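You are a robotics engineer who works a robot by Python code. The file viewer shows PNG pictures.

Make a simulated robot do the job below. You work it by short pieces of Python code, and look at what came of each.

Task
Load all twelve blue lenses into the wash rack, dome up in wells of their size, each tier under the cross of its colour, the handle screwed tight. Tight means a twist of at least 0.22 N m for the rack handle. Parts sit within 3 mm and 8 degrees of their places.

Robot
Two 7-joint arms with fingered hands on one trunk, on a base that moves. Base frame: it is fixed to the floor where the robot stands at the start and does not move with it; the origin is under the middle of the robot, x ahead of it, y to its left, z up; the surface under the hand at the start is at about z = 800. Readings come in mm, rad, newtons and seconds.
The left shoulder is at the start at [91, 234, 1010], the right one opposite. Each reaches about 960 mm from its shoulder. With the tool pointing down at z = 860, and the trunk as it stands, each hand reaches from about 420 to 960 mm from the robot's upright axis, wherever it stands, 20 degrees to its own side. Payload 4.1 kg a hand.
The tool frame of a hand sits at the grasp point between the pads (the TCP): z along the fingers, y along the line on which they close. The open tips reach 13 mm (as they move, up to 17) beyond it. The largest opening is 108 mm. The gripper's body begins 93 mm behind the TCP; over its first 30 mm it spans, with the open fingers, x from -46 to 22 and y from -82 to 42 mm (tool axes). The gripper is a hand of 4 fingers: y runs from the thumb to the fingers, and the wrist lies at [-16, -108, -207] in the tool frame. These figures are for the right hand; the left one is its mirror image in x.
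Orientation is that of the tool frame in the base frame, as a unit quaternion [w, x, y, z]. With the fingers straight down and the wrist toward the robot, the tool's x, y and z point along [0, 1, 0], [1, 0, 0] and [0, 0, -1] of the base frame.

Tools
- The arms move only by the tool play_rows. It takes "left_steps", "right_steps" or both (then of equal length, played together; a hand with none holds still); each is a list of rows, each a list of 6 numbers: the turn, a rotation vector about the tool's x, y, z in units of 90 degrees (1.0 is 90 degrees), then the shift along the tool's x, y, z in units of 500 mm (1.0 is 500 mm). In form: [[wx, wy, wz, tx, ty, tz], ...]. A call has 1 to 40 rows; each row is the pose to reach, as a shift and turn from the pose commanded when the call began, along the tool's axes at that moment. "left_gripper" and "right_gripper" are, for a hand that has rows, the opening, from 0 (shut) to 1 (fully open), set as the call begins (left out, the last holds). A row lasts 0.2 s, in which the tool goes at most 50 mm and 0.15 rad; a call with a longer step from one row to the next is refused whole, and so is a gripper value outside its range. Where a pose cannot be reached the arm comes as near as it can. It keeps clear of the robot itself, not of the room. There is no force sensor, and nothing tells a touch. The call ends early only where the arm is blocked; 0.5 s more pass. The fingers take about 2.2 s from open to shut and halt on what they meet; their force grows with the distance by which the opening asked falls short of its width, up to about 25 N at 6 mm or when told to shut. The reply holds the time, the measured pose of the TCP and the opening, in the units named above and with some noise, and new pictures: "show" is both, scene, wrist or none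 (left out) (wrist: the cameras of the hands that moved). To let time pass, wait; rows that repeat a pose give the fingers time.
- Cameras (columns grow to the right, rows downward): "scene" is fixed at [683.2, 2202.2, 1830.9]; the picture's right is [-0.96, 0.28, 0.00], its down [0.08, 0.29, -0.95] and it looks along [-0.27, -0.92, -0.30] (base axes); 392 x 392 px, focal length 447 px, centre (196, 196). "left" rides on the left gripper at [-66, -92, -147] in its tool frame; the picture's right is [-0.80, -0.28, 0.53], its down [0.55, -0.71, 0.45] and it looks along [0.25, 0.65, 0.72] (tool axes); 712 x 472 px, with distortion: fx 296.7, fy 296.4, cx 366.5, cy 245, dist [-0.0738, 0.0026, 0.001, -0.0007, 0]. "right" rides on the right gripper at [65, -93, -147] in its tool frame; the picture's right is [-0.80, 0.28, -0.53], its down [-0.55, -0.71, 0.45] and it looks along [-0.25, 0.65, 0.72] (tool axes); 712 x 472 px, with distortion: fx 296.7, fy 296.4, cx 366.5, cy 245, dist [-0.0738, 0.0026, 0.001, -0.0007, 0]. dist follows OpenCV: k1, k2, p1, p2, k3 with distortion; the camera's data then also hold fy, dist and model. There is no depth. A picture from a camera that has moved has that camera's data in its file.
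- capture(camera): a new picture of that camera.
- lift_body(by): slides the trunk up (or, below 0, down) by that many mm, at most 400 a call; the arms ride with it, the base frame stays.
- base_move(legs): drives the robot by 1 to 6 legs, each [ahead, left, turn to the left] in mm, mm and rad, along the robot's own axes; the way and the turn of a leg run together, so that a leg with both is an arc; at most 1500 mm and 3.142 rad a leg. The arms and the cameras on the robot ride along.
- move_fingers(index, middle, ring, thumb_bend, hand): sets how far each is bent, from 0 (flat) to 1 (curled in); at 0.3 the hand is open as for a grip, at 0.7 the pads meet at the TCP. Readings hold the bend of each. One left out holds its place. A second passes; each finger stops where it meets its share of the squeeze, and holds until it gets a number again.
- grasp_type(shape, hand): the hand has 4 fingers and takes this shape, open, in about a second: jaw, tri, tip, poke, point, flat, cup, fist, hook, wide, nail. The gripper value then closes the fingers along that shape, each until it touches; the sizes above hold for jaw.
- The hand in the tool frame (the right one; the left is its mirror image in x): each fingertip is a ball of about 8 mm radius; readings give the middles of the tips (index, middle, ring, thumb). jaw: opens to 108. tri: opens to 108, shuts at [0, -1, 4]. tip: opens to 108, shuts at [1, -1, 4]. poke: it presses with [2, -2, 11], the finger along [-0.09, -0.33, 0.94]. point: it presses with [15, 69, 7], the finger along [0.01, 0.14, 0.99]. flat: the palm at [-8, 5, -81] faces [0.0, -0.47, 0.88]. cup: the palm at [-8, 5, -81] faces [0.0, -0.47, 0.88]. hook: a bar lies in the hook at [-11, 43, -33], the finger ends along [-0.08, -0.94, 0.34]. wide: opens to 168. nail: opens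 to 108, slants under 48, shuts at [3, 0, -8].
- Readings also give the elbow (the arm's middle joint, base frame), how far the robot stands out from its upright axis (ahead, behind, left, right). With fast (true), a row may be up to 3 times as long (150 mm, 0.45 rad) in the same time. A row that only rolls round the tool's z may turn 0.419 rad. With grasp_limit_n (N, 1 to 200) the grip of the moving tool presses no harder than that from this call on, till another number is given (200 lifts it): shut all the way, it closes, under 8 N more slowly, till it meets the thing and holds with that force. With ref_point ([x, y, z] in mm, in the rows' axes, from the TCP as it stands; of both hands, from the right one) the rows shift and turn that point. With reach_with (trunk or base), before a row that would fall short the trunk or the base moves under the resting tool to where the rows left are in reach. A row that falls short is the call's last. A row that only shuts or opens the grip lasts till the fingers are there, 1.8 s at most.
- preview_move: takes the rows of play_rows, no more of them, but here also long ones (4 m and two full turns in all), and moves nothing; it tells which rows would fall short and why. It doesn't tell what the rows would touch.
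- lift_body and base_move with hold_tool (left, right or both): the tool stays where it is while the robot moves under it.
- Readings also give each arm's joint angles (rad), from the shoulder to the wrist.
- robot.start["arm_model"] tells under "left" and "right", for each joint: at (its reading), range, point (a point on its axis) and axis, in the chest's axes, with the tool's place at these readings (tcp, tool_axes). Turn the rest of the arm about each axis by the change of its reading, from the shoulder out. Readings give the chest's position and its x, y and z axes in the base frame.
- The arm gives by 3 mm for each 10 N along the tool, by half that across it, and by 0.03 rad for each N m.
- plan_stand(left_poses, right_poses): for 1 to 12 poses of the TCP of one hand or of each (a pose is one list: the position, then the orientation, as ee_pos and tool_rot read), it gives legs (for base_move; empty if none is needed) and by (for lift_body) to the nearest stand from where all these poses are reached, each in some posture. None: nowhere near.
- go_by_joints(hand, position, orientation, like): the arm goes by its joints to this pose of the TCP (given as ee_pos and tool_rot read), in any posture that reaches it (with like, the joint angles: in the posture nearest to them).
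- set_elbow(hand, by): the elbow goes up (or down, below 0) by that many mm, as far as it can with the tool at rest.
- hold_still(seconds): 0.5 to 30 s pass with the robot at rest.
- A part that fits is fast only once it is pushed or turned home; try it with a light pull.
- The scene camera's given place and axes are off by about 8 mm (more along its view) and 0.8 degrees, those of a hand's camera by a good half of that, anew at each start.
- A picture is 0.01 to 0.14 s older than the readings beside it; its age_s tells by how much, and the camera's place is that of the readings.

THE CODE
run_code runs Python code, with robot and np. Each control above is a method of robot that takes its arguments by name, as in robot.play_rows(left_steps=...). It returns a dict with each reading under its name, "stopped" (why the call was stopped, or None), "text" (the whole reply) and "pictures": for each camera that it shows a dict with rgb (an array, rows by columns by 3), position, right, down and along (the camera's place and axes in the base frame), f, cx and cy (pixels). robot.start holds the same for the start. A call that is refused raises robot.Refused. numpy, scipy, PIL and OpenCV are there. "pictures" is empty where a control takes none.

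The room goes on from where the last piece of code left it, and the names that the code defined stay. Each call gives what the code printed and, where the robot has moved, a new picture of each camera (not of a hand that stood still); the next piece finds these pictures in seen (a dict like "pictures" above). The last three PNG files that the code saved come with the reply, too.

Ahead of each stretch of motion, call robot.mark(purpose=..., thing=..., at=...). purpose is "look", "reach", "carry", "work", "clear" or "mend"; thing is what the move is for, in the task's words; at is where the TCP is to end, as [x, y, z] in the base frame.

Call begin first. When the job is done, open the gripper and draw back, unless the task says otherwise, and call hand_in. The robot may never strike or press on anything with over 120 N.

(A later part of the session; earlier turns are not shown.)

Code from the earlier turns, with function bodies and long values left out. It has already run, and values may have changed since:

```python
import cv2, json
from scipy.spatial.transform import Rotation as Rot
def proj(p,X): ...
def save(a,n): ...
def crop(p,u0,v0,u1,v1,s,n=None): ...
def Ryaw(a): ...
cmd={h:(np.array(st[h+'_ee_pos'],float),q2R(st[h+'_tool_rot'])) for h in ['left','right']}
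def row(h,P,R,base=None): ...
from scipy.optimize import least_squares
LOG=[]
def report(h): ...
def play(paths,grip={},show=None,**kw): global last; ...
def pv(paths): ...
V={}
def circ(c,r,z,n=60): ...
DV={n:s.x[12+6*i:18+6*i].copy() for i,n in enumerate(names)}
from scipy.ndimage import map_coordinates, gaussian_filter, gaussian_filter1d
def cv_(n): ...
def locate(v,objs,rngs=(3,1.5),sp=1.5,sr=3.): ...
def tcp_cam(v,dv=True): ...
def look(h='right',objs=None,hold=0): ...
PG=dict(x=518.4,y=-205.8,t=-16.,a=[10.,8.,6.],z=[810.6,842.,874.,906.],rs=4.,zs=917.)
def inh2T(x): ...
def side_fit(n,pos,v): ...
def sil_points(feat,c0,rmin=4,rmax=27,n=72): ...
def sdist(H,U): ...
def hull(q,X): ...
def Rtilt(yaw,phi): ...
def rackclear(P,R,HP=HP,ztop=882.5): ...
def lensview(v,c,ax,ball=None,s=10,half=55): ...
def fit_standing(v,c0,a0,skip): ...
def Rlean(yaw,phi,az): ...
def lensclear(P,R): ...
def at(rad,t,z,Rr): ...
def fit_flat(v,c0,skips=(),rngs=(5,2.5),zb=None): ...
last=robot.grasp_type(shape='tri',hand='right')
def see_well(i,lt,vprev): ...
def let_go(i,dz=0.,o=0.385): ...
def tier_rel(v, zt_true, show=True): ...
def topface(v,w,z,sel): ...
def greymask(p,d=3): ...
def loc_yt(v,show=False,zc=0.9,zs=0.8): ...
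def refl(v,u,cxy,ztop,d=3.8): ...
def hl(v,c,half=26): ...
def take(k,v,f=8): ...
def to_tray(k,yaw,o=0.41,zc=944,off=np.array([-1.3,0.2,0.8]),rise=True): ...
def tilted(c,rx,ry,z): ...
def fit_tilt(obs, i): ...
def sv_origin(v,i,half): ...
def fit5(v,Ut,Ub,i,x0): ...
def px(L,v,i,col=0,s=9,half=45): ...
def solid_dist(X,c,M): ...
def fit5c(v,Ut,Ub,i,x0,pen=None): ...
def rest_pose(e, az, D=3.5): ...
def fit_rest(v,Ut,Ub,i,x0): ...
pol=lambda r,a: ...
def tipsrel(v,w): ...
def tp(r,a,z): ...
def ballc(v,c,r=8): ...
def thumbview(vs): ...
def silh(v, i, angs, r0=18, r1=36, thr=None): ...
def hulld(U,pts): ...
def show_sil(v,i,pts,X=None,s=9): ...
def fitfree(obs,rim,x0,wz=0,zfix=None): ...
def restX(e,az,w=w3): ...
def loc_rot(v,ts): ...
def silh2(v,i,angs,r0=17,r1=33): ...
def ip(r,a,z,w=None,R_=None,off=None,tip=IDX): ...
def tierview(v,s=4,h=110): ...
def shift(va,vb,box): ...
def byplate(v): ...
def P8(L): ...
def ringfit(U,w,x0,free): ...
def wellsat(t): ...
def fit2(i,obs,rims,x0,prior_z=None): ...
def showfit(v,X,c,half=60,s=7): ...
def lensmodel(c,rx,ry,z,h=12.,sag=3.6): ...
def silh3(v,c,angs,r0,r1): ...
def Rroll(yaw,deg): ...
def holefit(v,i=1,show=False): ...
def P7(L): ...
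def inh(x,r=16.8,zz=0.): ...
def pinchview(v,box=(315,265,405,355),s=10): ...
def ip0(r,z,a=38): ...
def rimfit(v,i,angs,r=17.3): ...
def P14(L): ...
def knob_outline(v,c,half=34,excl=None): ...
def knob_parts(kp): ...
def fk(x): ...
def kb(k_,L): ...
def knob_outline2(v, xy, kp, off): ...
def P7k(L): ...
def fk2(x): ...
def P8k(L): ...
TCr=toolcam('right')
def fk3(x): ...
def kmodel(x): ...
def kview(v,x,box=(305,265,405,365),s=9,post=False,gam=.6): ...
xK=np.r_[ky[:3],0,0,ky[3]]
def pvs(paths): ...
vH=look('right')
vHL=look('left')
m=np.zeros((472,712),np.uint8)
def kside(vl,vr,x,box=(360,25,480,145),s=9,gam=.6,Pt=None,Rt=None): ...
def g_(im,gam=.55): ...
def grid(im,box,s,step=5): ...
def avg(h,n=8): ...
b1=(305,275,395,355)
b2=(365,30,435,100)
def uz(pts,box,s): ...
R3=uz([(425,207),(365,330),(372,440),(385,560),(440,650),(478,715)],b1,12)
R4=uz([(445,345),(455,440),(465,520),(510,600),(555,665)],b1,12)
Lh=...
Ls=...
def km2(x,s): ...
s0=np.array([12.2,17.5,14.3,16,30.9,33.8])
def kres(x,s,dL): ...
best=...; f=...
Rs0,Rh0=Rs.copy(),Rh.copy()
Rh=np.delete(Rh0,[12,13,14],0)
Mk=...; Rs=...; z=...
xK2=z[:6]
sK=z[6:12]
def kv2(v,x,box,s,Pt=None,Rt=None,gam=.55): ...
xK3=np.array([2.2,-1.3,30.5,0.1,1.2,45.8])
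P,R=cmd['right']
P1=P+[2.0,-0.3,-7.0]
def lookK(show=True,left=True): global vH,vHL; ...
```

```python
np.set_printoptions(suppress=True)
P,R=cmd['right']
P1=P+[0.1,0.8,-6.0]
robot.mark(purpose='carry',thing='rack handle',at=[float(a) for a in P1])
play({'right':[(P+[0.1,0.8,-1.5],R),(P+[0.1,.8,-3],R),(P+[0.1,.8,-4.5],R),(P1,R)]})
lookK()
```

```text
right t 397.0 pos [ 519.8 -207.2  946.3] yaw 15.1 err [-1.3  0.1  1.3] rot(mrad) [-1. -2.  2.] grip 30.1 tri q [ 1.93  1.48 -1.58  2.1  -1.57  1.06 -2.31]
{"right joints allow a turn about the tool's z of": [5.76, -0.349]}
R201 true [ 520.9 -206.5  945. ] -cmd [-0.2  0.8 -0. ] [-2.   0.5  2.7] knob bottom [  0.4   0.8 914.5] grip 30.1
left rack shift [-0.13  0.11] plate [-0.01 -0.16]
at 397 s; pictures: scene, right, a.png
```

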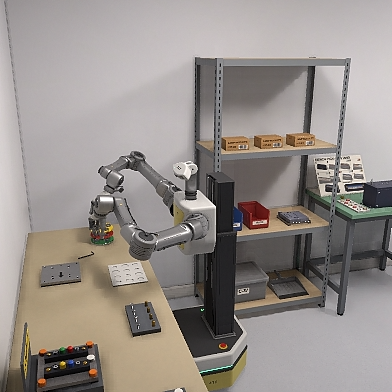

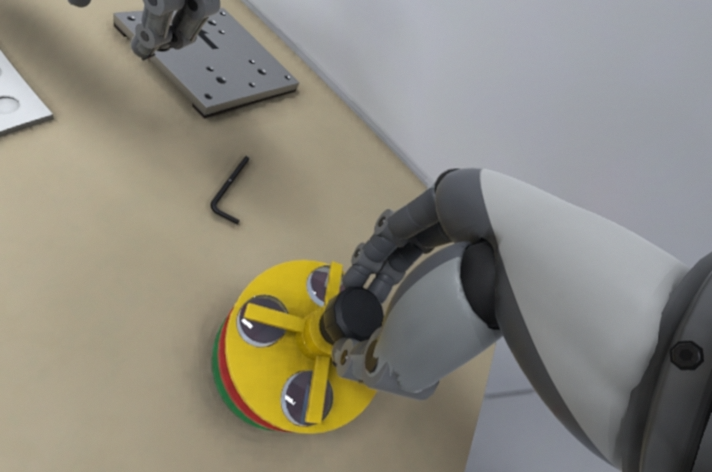

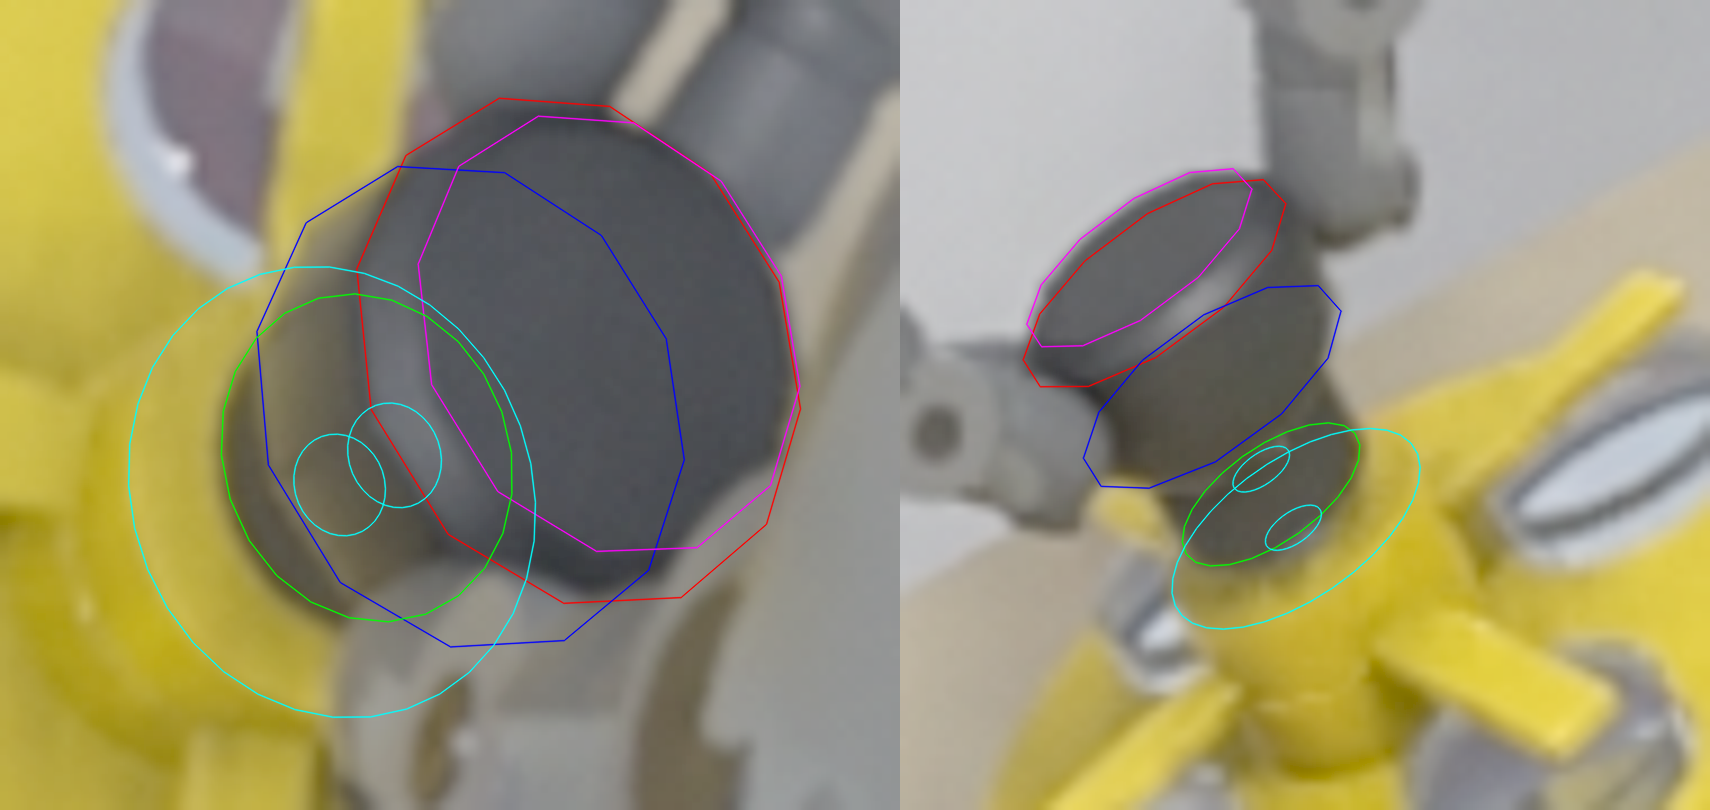

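```python
P,R=cmd['right']
P1=P+[-0.1,-0.3,-3.0]
robot.mark(purpose='carry',thing='rack handle',at=[float(a) for a in P1])
play({'right':[(P+[-0.1,-0.2,-1.5],R),(P1,R)]})
lookK()
print('in-hand shift',shift('R201',vH,(325,285,385,335)), last['right_fingertips'])
```

```text
right t 397.9 pos [ 519.7 -207.4  945.8] yaw 15.1 err [-1.3  0.2  3.8] rot(mrad) [0. 0. 2.] grip 29.7 tri q [ 1.93  1.48 -1.58  2.1  -1.58  1.06 -2.31]
{"right joints allow a turn about the tool's z of": [5.76, -0.349]}
R203 true [ 520.8 -206.8  944.5] -cmd [-0.2  0.8  2.5] [ 0.6 -0.4  3.1] knob bottom [  0.3   0.6 914. ] grip 29.7
left rack shift [-0.29 -0.  ] plate [-0.01 -0.51]
in-hand shift [ 0.19 -0.51] [[10.2, 20.5, 4.1], [-9.0, 21.0, 4.5], [-28.0, -4.6, -71.6], [-2.3, -25.0, 3.7]]
at 398 s; pictures: scene, a.png
```

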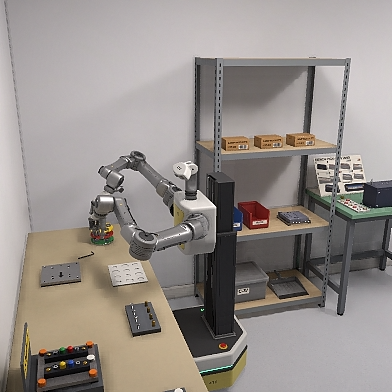

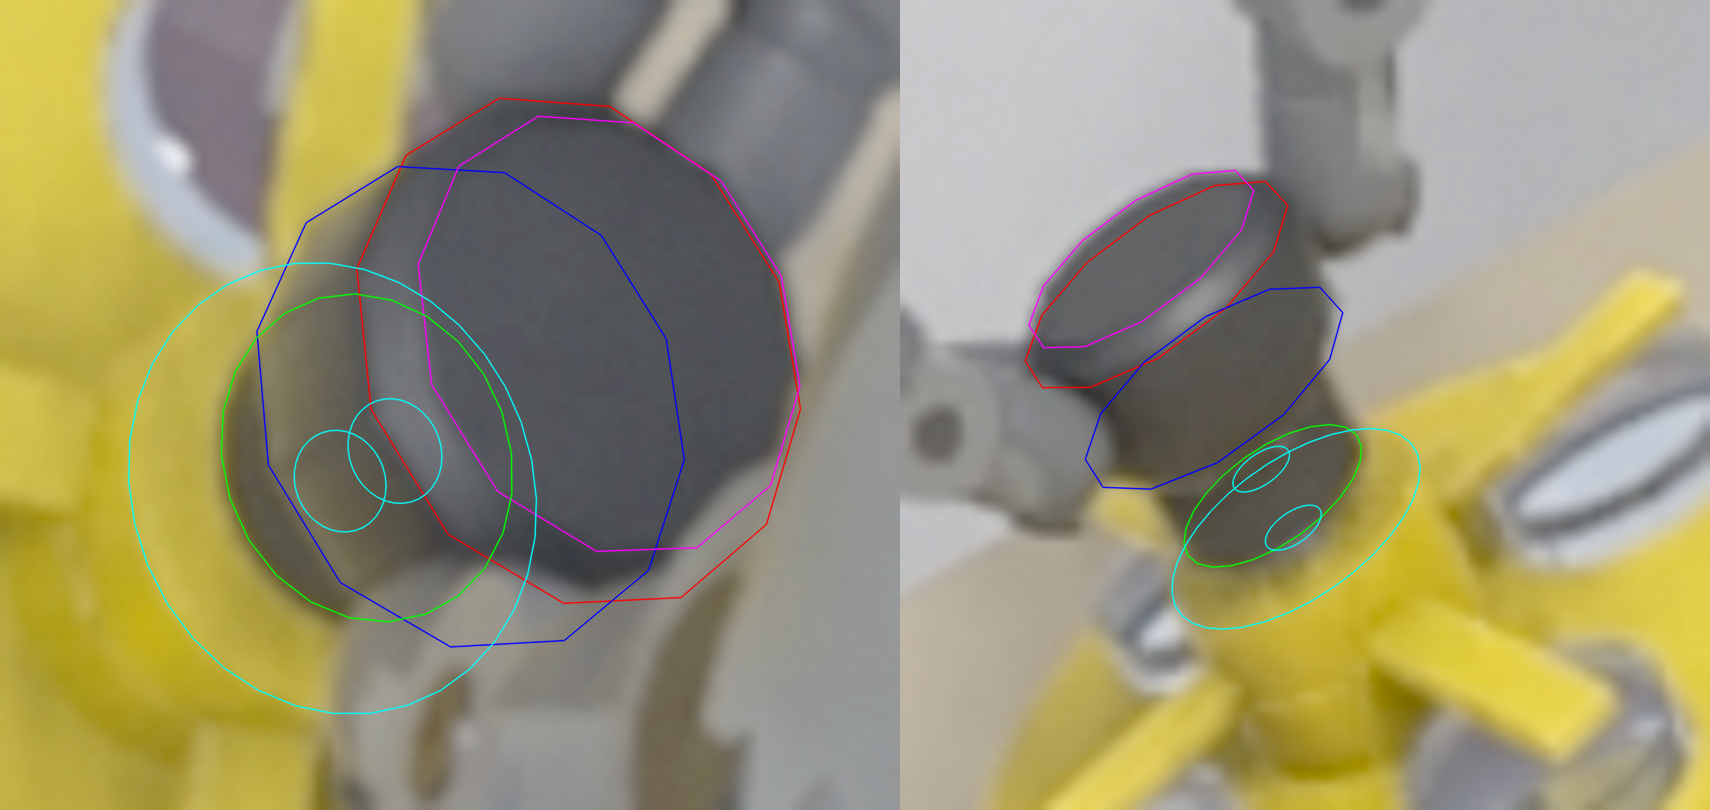

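```python
offK=np.array([1.9,-1.5,0.])
P,R=cmd['right']; AX=P+R@offK; print(AX)
yawK=15.
def turnpath(y0,y1,z0,z1,step=0.2,ax=None,off=None,ramp=True):
    ax=AX if ax is None else ax; off=offK if off is None else off
    tot=abs(np.radians(y1-y0)); n=int(np.ceil(tot/step))+(2 if ramp else 0)
    w=np.ones(n)
    if ramp and n>=4: w[0]=w[-1]=.4; w[1]=w[-2]=.8
    u=np.cumsum(w)/w.sum(); out=[]
    for t in u:
        R_=Ryaw(y0+(y1-y0)*t); out.append((np.r_[(ax-R_@off)[:2],z0+(z1-z0)*t],R_))
    return out
import builtins
p=turnpath(15,-90,P[2],P[2],0.2)
robot.mark(purpose='work',thing='rack handle',at=[float(a) for a in p[-1][0]])
if pv({'right':p}):
    try: play({'right':p}); yawK=-90
    except robot.Refused as e: print('refused',e)
if yawK==-90:
    lookK(); print('in-hand shift',shift('R203',vH,(325,285,385,335)), last['right_fingertips'])
```

```text
[ 519.06561668 -206.17749503  942.        ]
12 rows OK
right t 400.8 pos [ 517.7 -207.6  945.4] yaw -90.0 err [0.5 0.1 3.4] rot(mrad) [-2.  2. -0.] grip 30.2 tri q [ 2.21  0.96 -1.96  1.79 -1.27  1.79 -0.57]
{"right joints allow a turn about the tool's z of": [4.014, -2.269]}
R205 true [ 516.2 -205.3  943.6] -cmd [-1.   2.4  1.6] [-7.  -0.3  2.4] knob bottom [ -0.3   1.4 913.1] grip 30.2
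left rack shift [ 0.14 -0.57] plate [ 0.02 -0.51]
in-hand shift [-0.22 -1.14] [[9.7, 20.9, 4.6], [-8.2, 22.5, 4.0], [-28.0, -4.6, -71.6], [-1.3, -22.8, 1.6]]
at 401 s; pictures: scene, right, a.png
```

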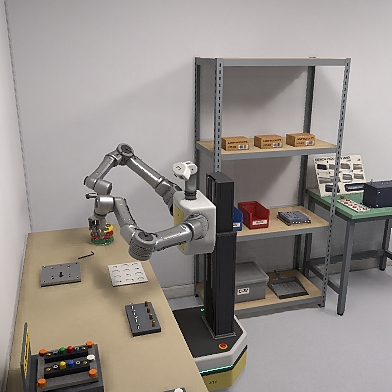

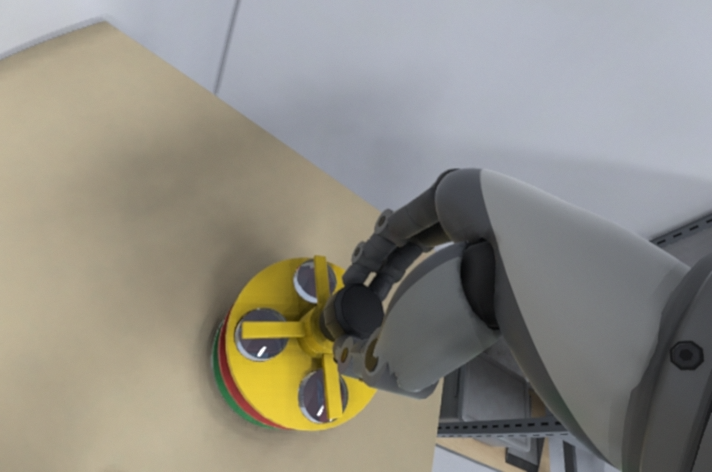

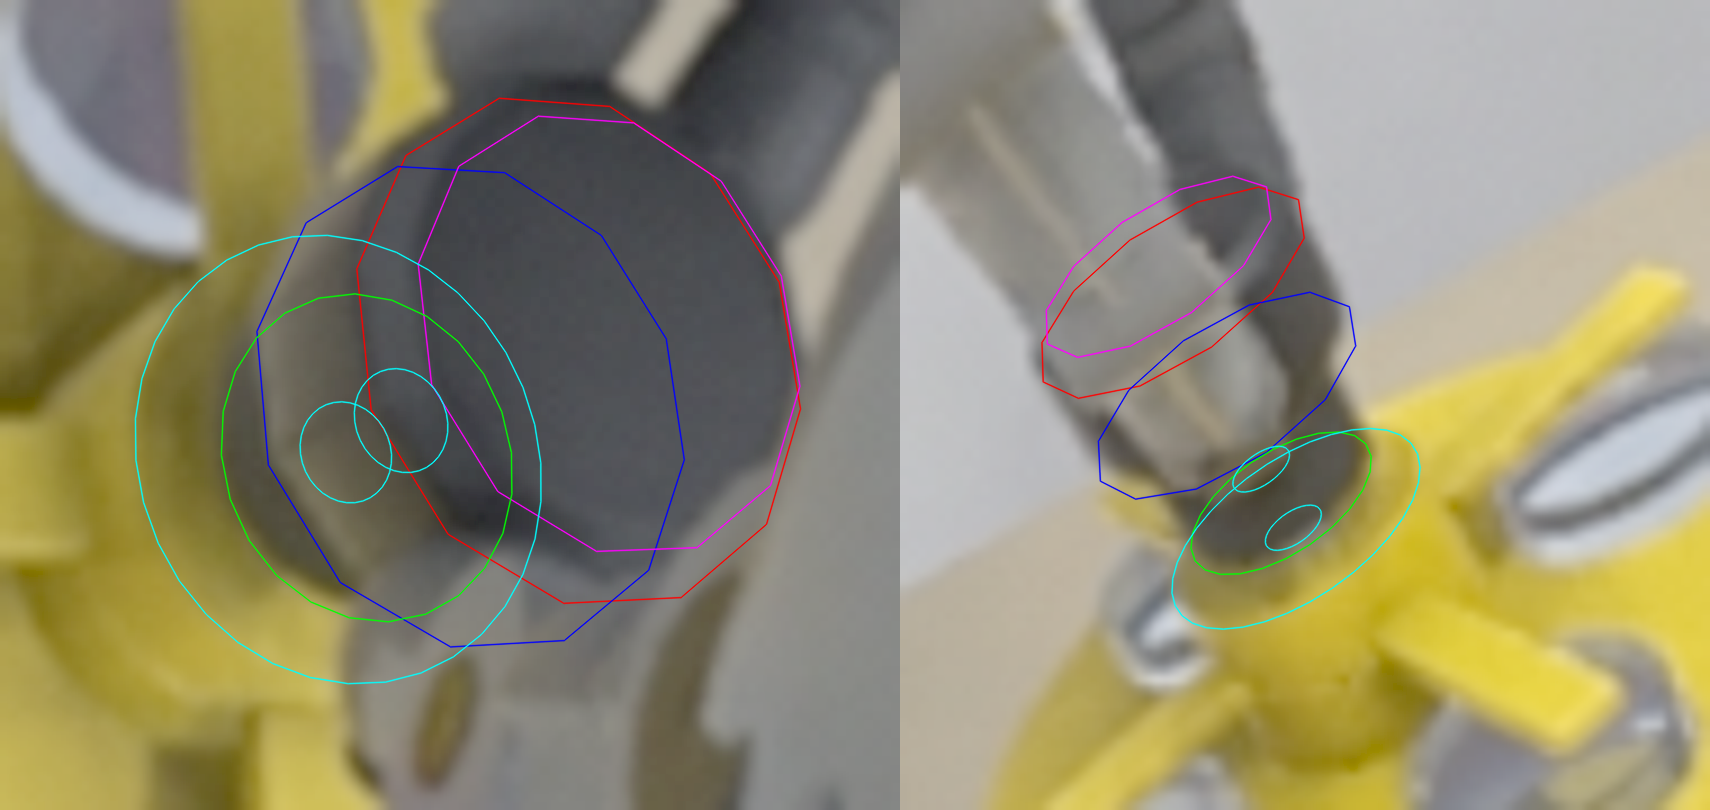

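```python
P,R=cmd['right']
p=turnpath(-90,-270,P[2],P[2]-0.7,0.22,ax=AX+[0.2,-0.7,0])
robot.mark(purpose='work',thing='rack handle',at=[float(a) for a in p[-1][0]])
if pv({'right':p}):
    play({'right':p}); yawK=-270
    lookK(); print('in-hand shift',shift('R203',vH,(325,285,385,335)), last['right_fingertips'])
```

```text
17 rows OK
right t 404.7 pos [ 520.3 -206.   944.7] yaw 90.0 err [-0.9 -0.6  3.4] rot(mrad) [-2.  6. -0.] grip 30.7 tri q [ 2.12  1.39 -2.16  1.82 -0.45  0.97  1.85]
{"right joints allow a turn about the tool's z of": [0.873, -5.411]}
R207 true [ 521.6 -203.6  942.4] -cmd [0.4 1.8 1.1] [-2.6  5.  -1.5] knob bottom [  0.5   0.7 911.9] grip 30.7
left rack shift [-0.08  0.37] plate [-0.02  0.17]
in-hand shift [-0.23  0.64] [[9.9, 19.2, 4.3], [-8.8, 20.3, 4.6], [-28.0, -4.6, -71.6], [-2.9, -25.0, 2.4]]
at 405 s; pictures: scene, right, a.png
```

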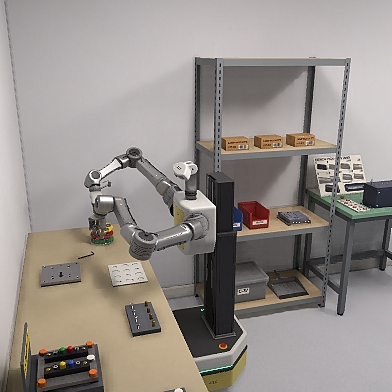

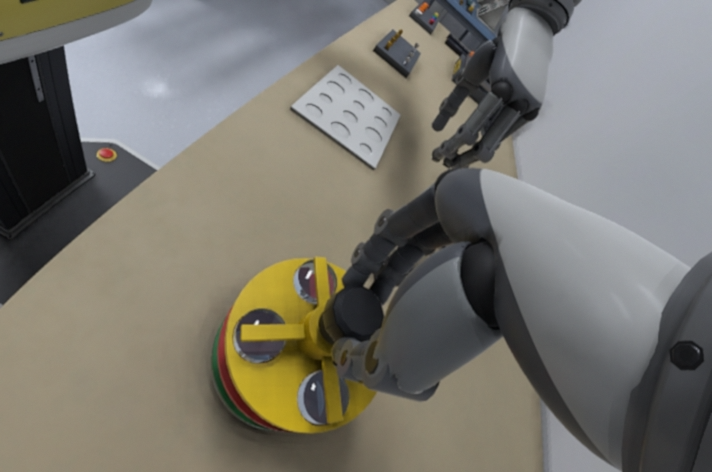

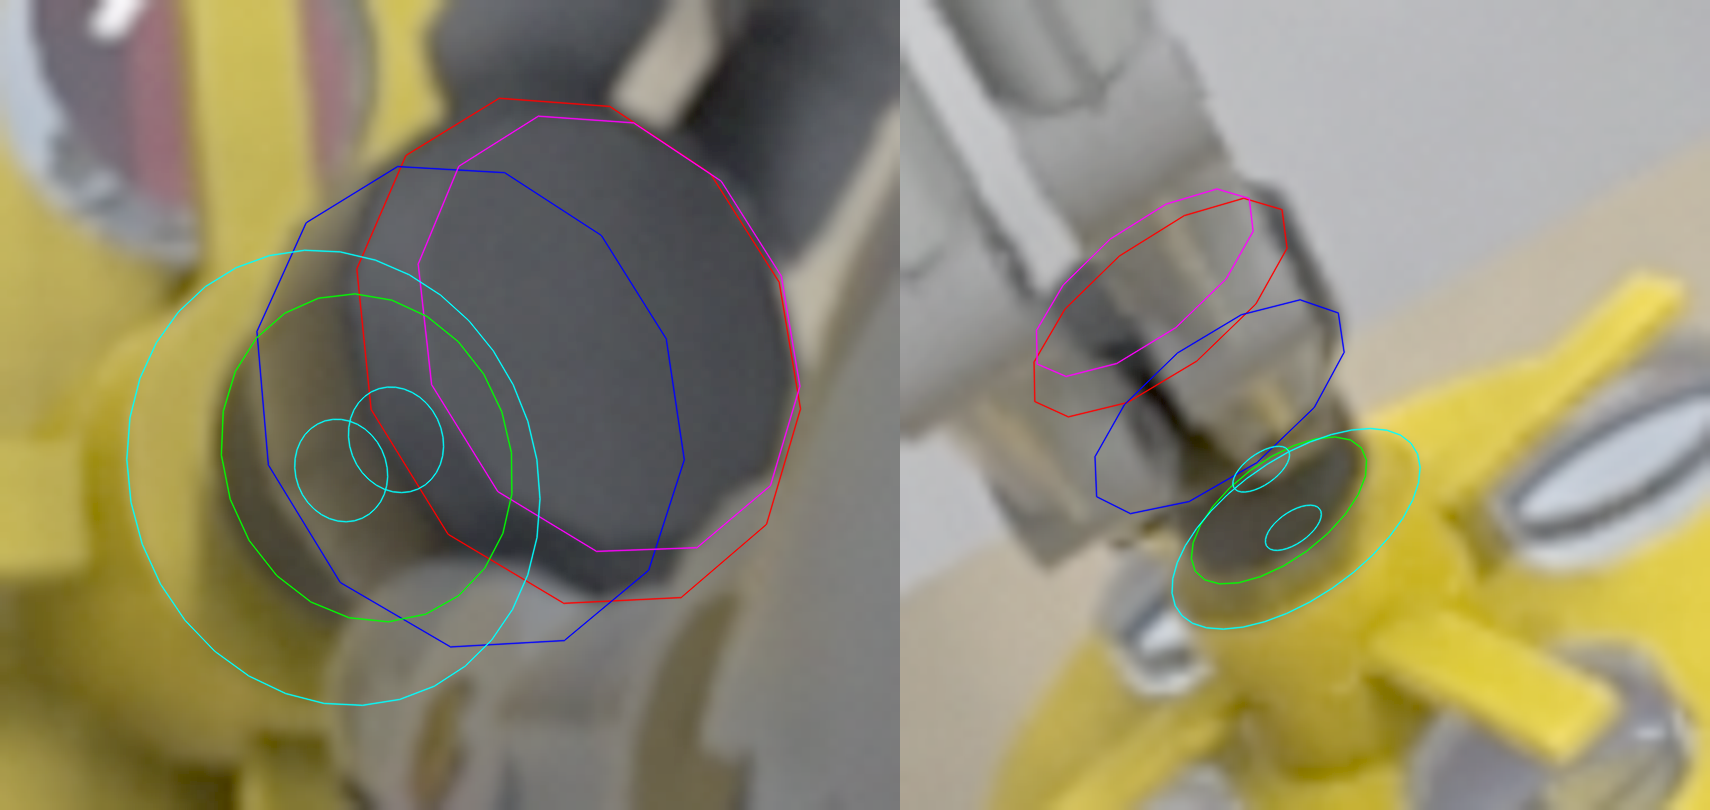

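```python
bb=(385,55,440,110)
ims=[grid(g_(crop(V[v],*bb,11),.7),bb,11) for v in ('L204','L206','L208')]
save(np.hstack(ims),'a.png')
def gap(v,show=True):
    # lower outline of the shank in the left view, relative to the rack
    d=shift('L198',v,(375,120,490,190)); q=cv_('L198'); img=V[v]['rgb'].astype(float); lum=img[...,0]+img[...,1]
    c=np.array([PG['x'],PG['y']]); a0=np.arctan2(*(q['position'][:2]-c)[::-1]); out=[]
    for da in (-50,-35,-20,0,20,35,50):
        a=a0+np.radians(da); zs=np.arange(903,925,.1); X=np.c_[np.tile(c+12.4*np.r_[np.cos(a),np.sin(a)],(len(zs),1)),zs]
        U=proj(q,X)+d; pr=map_coordinates(lum,[U[:,1],U[:,0]],order=1); g=gaussian_filter1d(pr,6,order=1); k=g[15:-15].argmin()+15; out.append(zs[k])
    if show: print(v,'shank bottom z',np.round(out,1),'median',np.median(out).round(2))
    return np.median(out)
for v in ('L202','L204','L206','L208'): gap(v)
```

```text
L202 shank bottom z [913.8 909.3 908.6 910.6 913.  913.7 913.6] median 913.0
L204 shank bottom z [913.6 908.8 908.4 910.2 912.7 905.9 913.3] median 910.2
L206 shank bottom z [905.3 905.7 906.2 913.2 913.  913.2 913. ] median 913.0
L208 shank bottom z [905.  905.5 906.1 906.4 906.3 912.9 913.1] median 906.3
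at 405 s; pictures: a.png
```

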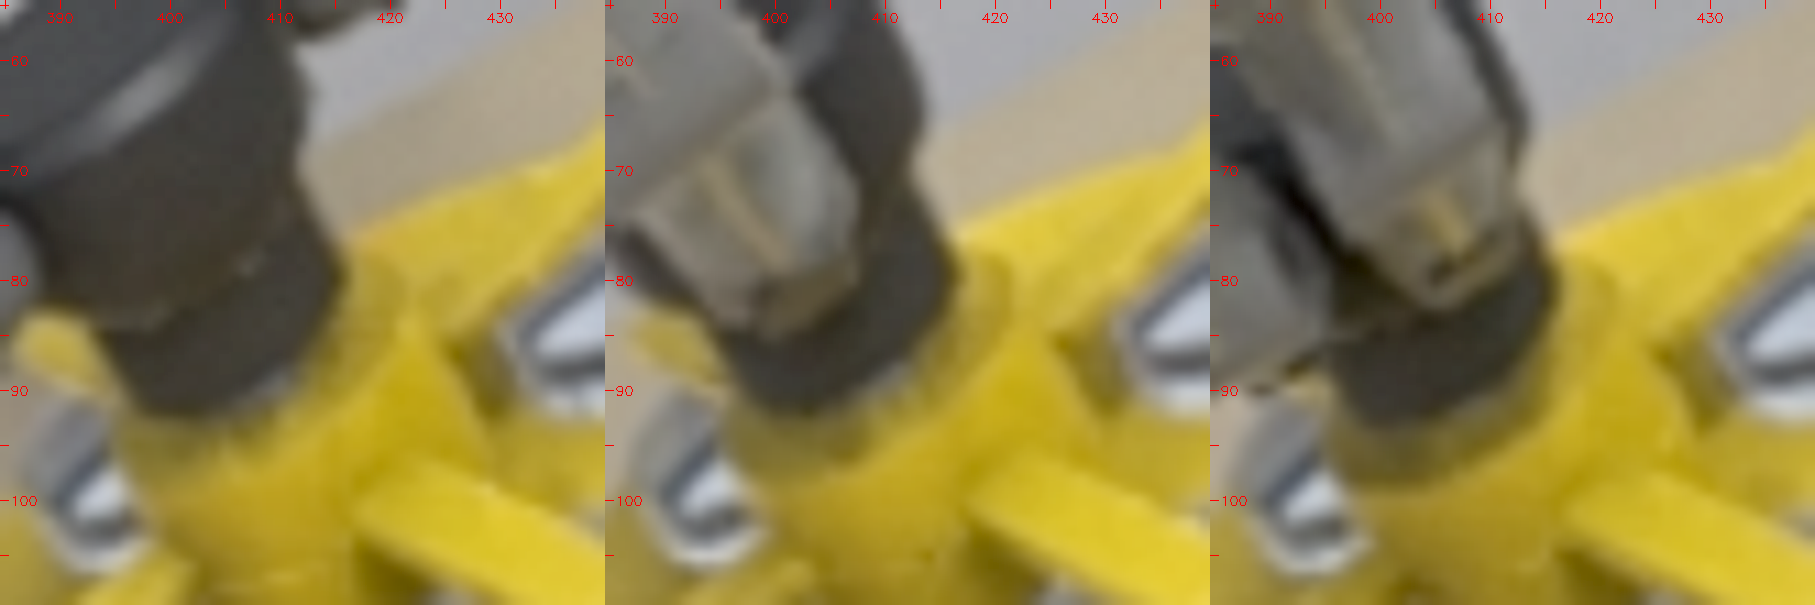

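```python
AX2=AX+[-0.1,-1.0,0]
def back(y1,z1,y0=None,lim=12):
    global yawK
    P,R=cmd['right']; y0=yawK if y0 is None else y0
    p=[(P,R),(P,R)]+turnpath(y0,y1,P[2],z1,0.36,ax=AX2)
    robot.mark(purpose='reach',thing='rack handle',at=[float(a) for a in p[-1][0]])
    if not pv({'right':p}): return False
    play({'right':p},grip={'right':0.5}); yawK=y1; return True
back(30,942.3)
lookK(); gap(vHL)
```

```text
19 rows right hand would fall short: row 13, 14, 15, 16, 17, 18, 19 (row 13: joint 3, 7 at its end (1 is at the shoulder); short by 1.0 mm and 1.92 rad; another posture of the arm reaches the last pose; with reach_with the robot looks for a place from which the rows are in reach)
right fingertips at the last pose, as now bent (base frame): [[532.0, -189.0, 940.0], [542.0, -206.0, 940.0], [531.0, -234.0, 1015.0], [499.0, -222.0, 942.0]]
R209 true [ 521.6 -203.6  942.4] -cmd [0.4 1.8 1.1] [-2.7  5.1 -1.8] knob bottom [  0.5   0.6 912. ] grip 30.7
left rack shift [-0.07  0.38] plate [-0.02  0.18]
L210 shank bottom z [905.1 905.4 906.  906.3 906.2 912.9 913.1] median 906.2
at 405 s; pictures: scene, a.png
```

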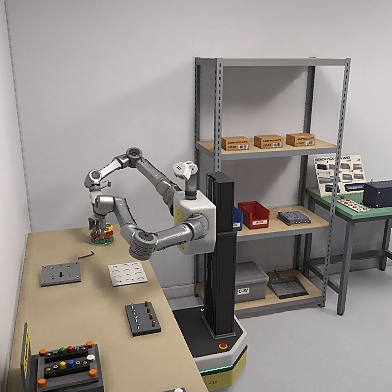

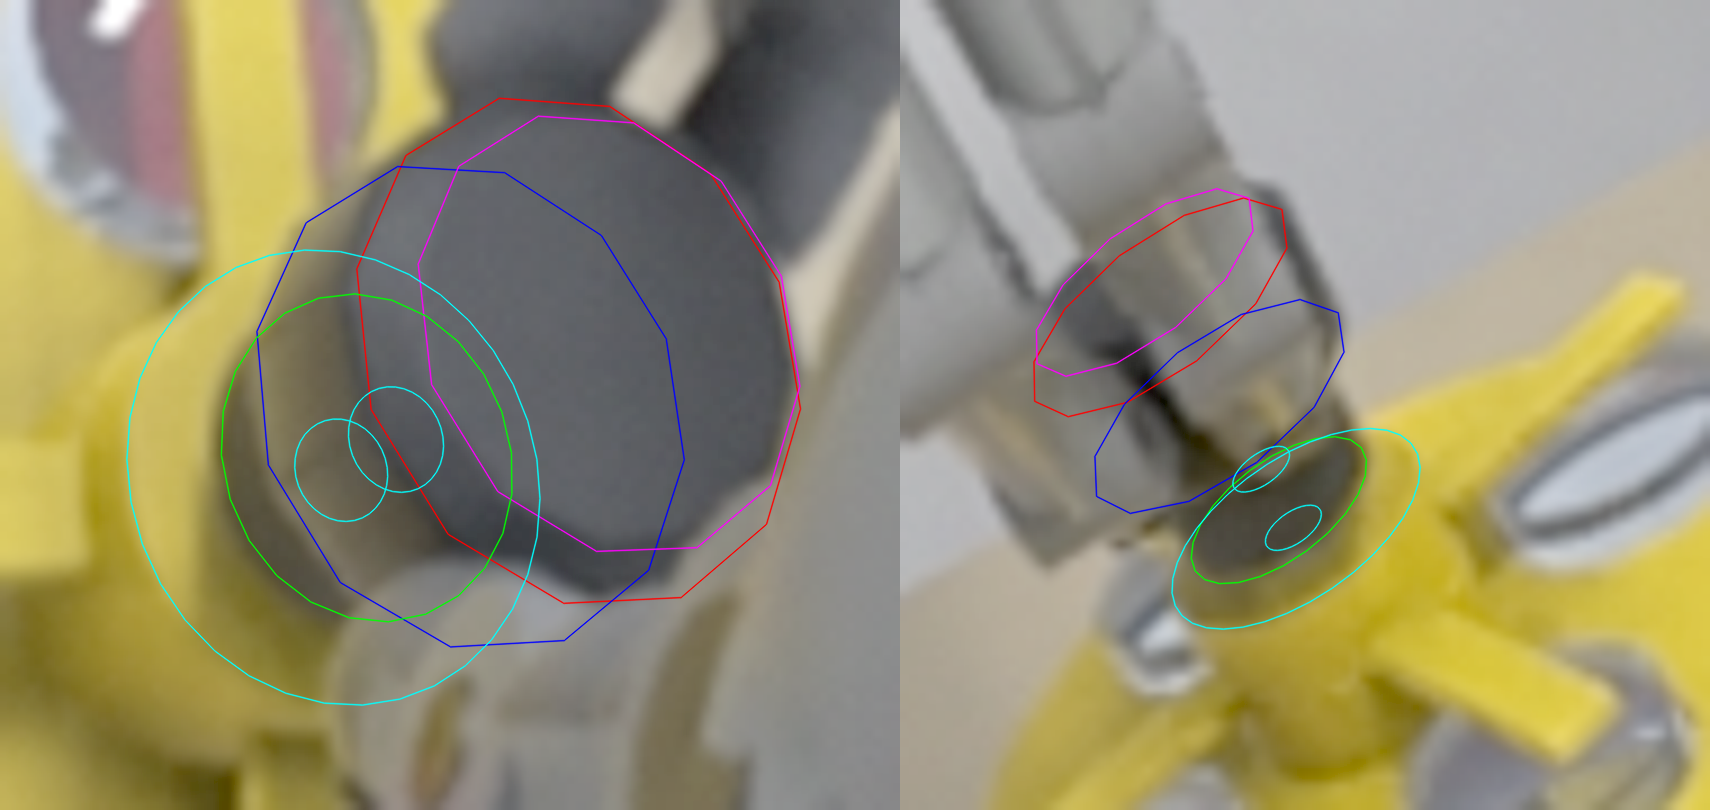

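```python
def rowsU(h,p):
    out=[]; prev=np.zeros(3)
    for P_,R_ in p:
        r=np.array(row(h,P_,R_)); w=r[:3]; n=np.linalg.norm(w)
        if n>1e-9:
            c=[w+k*4*w/n for k in (-1,0,1)]; w=min(c,key=lambda a:np.linalg.norm(a-prev))
        prev=w; out.append([float(a) for a in np.r_[w,r[3:]]])
    return out
def playU(p,grip=None,h='right',dry=False,**kw):
    global last
    a={h+'_steps':rowsU(h,p)}
    t=robot.preview_move(**a)['text']; ok='every row is in reach' in t and 'short' not in t
    print(len(p),'rows','OK' if ok else t)
    if not ok or dry: return False
    if grip is not None: a[h+'_gripper']=float(grip)
    r=robot.play_rows(**a,**kw); last=r; LOG.append(r)
    if r['stopped']: print('STOPPED',r['stopped'],r['text'])
    cmd[h]=(np.array(p[-1][0],float),p[-1][1]); report(h); return not r['stopped']
def back(y1,z1):
    global yawK
    P,R=cmd['right']
    p=[(P,R),(P,R)]+turnpath(yawK,y1,P[2],z1,0.36,ax=AX2)
    robot.mark(purpose='reach',thing='rack handle',at=[float(a) for a in p[-1][0]])
    if playU(p,0.5): yawK=y1; return True
    return False
if back(30,942.3):
    lookK(); gap(vHL)
```

```text
19 rows OK
right t 409.9 pos [ 522.1 -209.1  943.4] yaw 30.3 err [ 0.9 -1.   1.1] rot(mrad) [-7. -0.  4.] grip 54.3 tri q [ 2.01  1.51 -1.75  2.05 -1.38  0.88 -2.72]
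R211 true [ 522.5 -207.5  942.3] -cmd [1.3 0.6 0. ] [-7.3 -2.7  5. ] knob bottom [  1.7  -0.9 911.8] grip 54.3
left rack shift [0.49 0.34] plate [0.5  0.21]
L212 shank bottom z [912.6 911.1 908.3 909.8 912.5 912.6 913. ] median 912.5
at 410 s; pictures: scene, right, a.png
```

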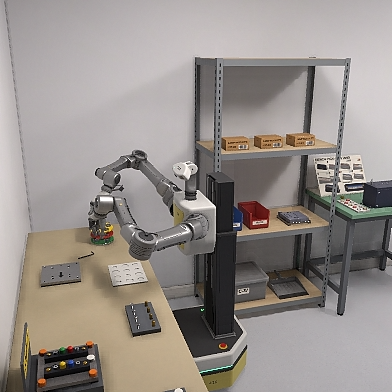

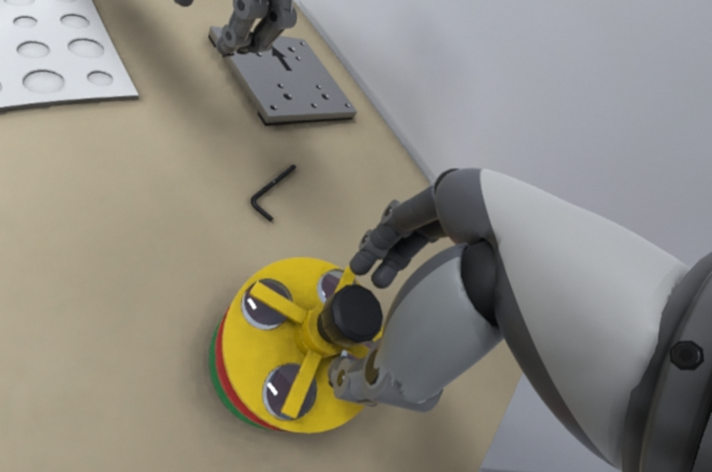

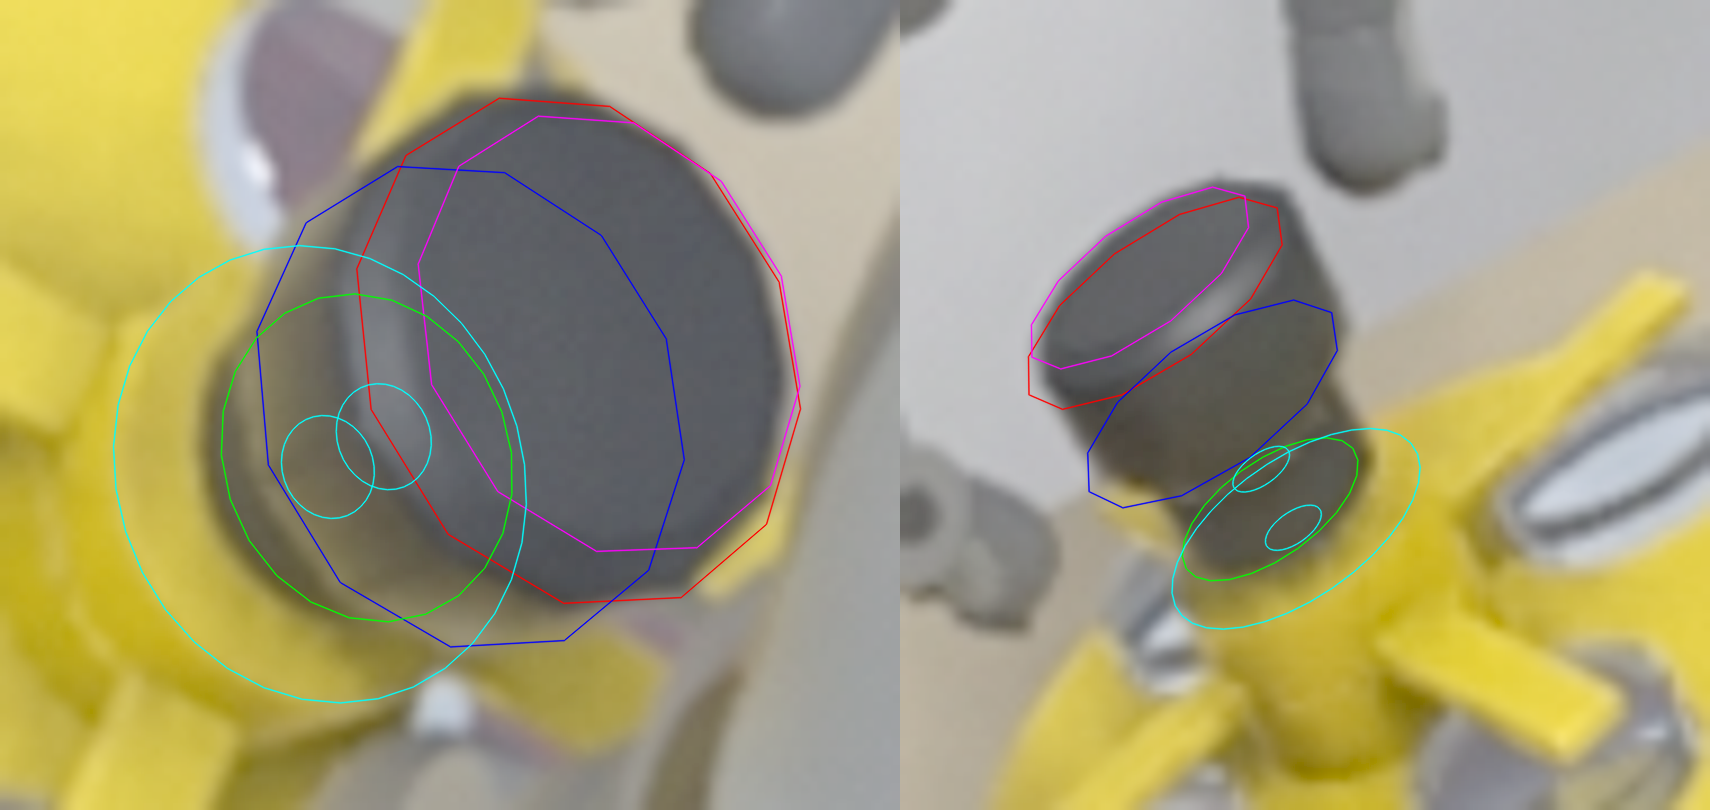

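```python
def topz(v,show=True):
    d=shift('L198',v,(375,120,490,190)); q=cv_('L198'); img=V[v]['rgb'].astype(float); lum=img.sum(2)
    c=np.array([PG['x'],PG['y']]); a0=np.arctan2(*(q['position'][:2]-c)[::-1])+np.pi; out=[]
    for da in (-45,-30,-15,0,15,30,45):
        a=a0+np.radians(da); zs=np.arange(937,955,.1); X=np.c_[np.tile(c+14.6*np.r_[np.cos(a),np.sin(a)],(len(zs),1)),zs]
        U=proj(q,X)+d; pr=map_coordinates(lum,[U[:,1],U[:,0]],order=1); g=gaussian_filter1d(pr,8,order=1); k=g[10:-10].argmax()+10; out.append(zs[k])
    if show: print(v,'top z',np.round(out,1),'mean',np.mean(out).round(2),'bottom',(np.mean(out)-34).round(2))
    return np.mean(out)
topz('L204'); topz('L212')
def fwd(y1,dz,close=True,lim=12,step=0.22):
    global yawK
    P,R=cmd['right']; pre=[]
    if close:
        e=(V[vH]['Pt']+V[vH]['Rt']@offK)[:2]-[PG['x'],PG['y']]; e=np.clip(e,-1.5,1.5)*0.6
        pre=[(P-np.r_[e,0],R)]*3
        robot.mark(purpose='reach',thing='rack handle',at=[float(a) for a in pre[0][0]])
        if not playU(pre,0.0,grasp_limit_n=lim): return False
    p=turnpath(yawK,y1,P[2],P[2]-dz,step,ax=AX2)
    robot.mark(purpose='work',thing='rack handle',at=[float(a) for a in p[-1][0]])
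    if last['right_grip_width']>33: print('not closed',last['right_grip_width']); return False
    if playU(p,None): yawK=y1; return True
    return False
if fwd(-270,1.3):
    lookK(); gap(vHL)
```

```text
L204 top z [947.9 947.8 947.8 947.8 947.8 947.8 947.8] mean 947.81 bottom 913.81
L212 top z [947.2 947.1 947.1 947.1 947.2 947.1 947.1] mean 947.13 bottom 913.13
3 rows OK
right t 410.9 pos [ 519.5 -206.8  943.7] yaw 30.2 err [-0.8  0.7  1.4] rot(mrad) [-2.  4.  3.] grip 35.8 tri q [ 2.01  1.52 -1.75  2.06 -1.38  0.88 -2.72]
not closed 35.8
at 411 s; pictures: scene, right
```

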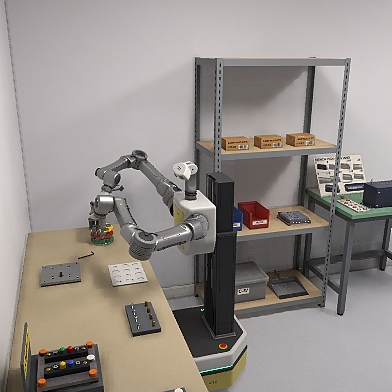

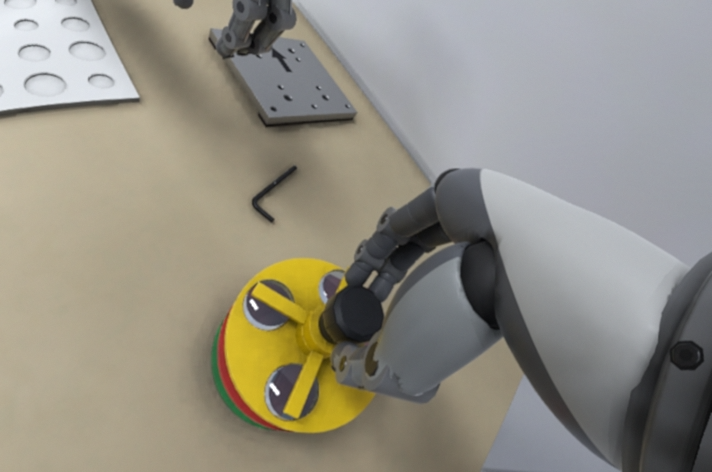

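```python
def fwd(y1,dz,close=True,lim=12,step=0.22):
    global yawK
    P,R=cmd['right']
    if close:
        e=(V[vH]['Pt']+V[vH]['Rt']@offK)[:2]-[PG['x'],PG['y']]; e=np.clip(e,-1.5,1.5)*0.6
        pre=[(P-np.r_[e,0],R)]*4
        robot.mark(purpose='reach',thing='rack handle',at=[float(a) for a in pre[0][0]])
        if not playU(pre,0.0,grasp_limit_n=lim): return False
    p=turnpath(yawK,y1,P[2],P[2]-dz,step,ax=AX2)
    robot.mark(purpose='work',thing='rack handle',at=[float(a) for a in p[-1][0]])
    if playU(p,None): yawK=y1; return True
    return False
if fwd(-270,1.1,close=False):
    lookK(); gap(vHL); print(last['right_fingertips'])
```

```text
26 rows OK
right t 416.6 pos [ 520.5 -205.3  943.2] yaw 89.7 err [-0.4  0.4  2. ] rot(mrad) [-0.  8. -6.] grip 27.7 tri q [ 2.12  1.39 -2.16  1.82 -0.45  0.96  1.86]
R213 true [ 522.1 -202.6  941.2] -cmd [1.2 3.  0. ] [ 0.8  3.8 -6.2] knob bottom [  1.1   1.7 910.7] grip 27.7
left rack shift [0.39 0.2 ] plate [ 0.49 -0.04]
L214 shank bottom z [905.2 905.8 911.5 906.3 911.8 911.8 911.7] median 911.5
[[8.9, 19.2, 3.7], [-9.8, 17.8, 4.0], [-27.0, -4.6, -70.4], [-2.3, -26.3, 2.6]]
at 417 s; pictures: scene, right, a.png
```

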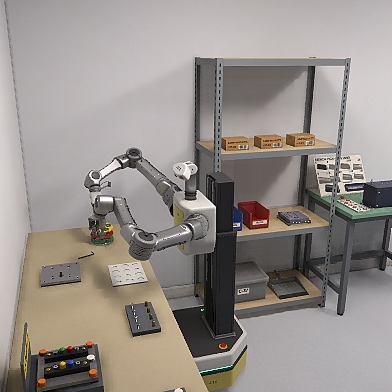

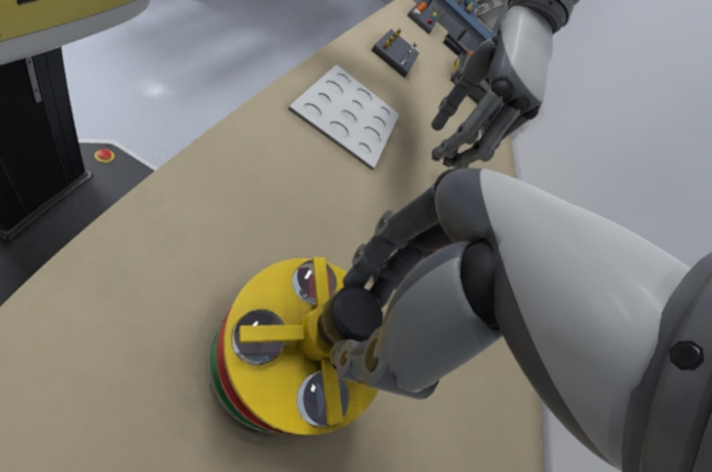

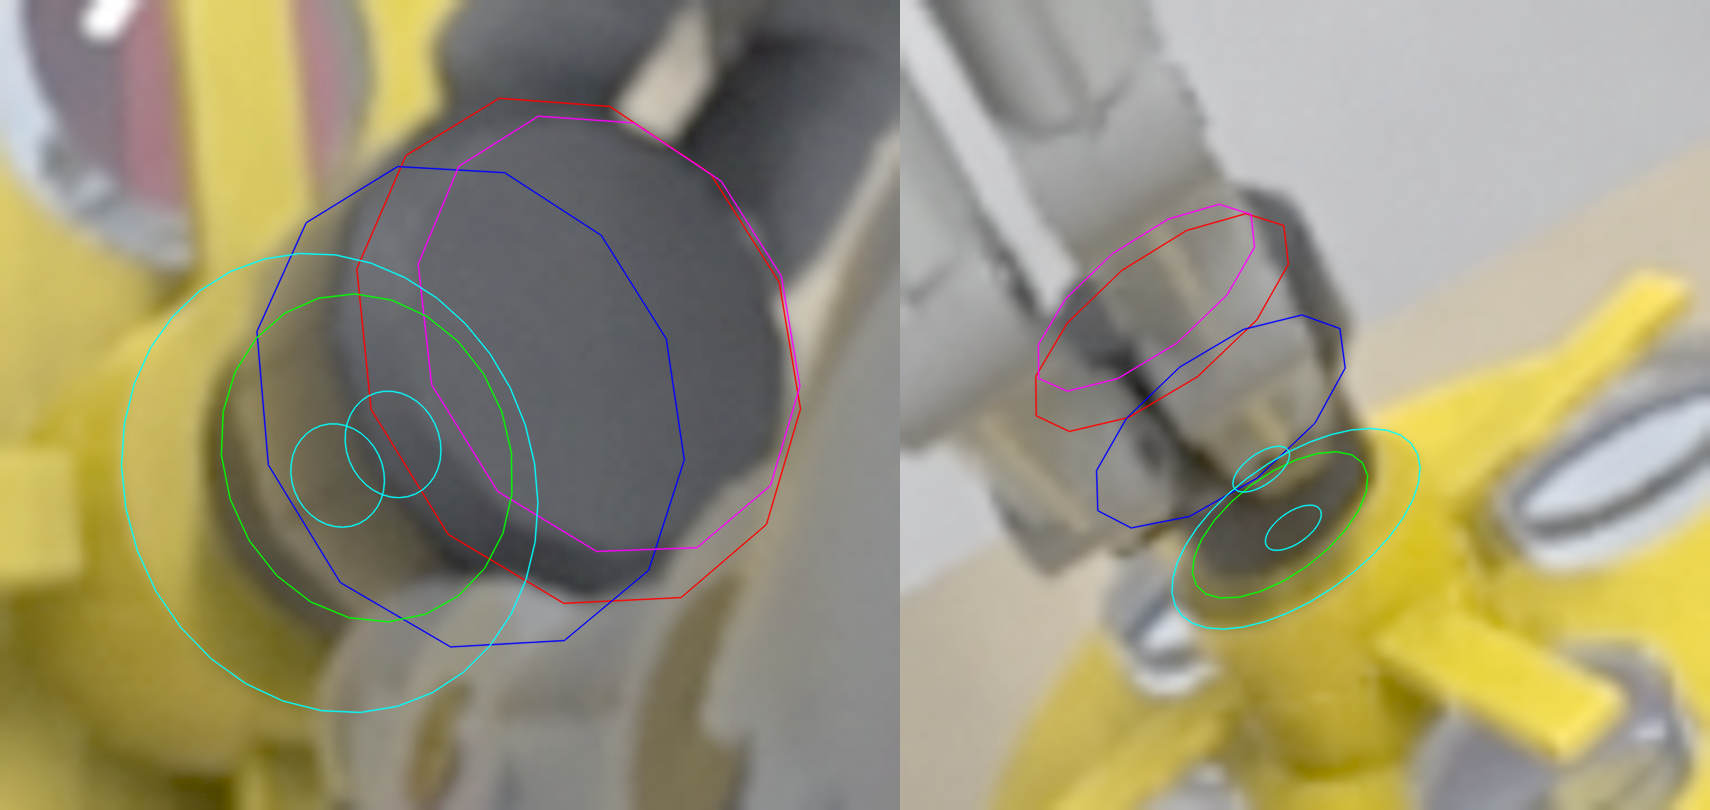

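```python
AX2=AX2+[-0.5,-0.4,0]
if back(30,942.0):
    lookK(); topz(vHL)
```

```text
19 rows OK
right t 422.1 pos [ 520.3 -208.6  944.4] yaw 30.0 err [-0.4 -0.1  2.4] rot(mrad) [-4.  5. -0.] grip 53.8 tri q [ 2.01  1.52 -1.75  2.06 -1.39  0.88 -2.72]
R215 true [ 521.4 -208.   942.6] -cmd [0.7 0.5 0.6] [-6.5  1.9 -1.7] knob bottom [  0.4  -1.3 912.1] grip 53.8
left rack shift [0.34 0.21] plate [ 0.45 -0.06]
L216 top z [946.  945.9 946.1 946.  946.1 946.  946.2] mean 946.04 bottom 912.04
at 422 s; pictures: scene, right, a.png
```

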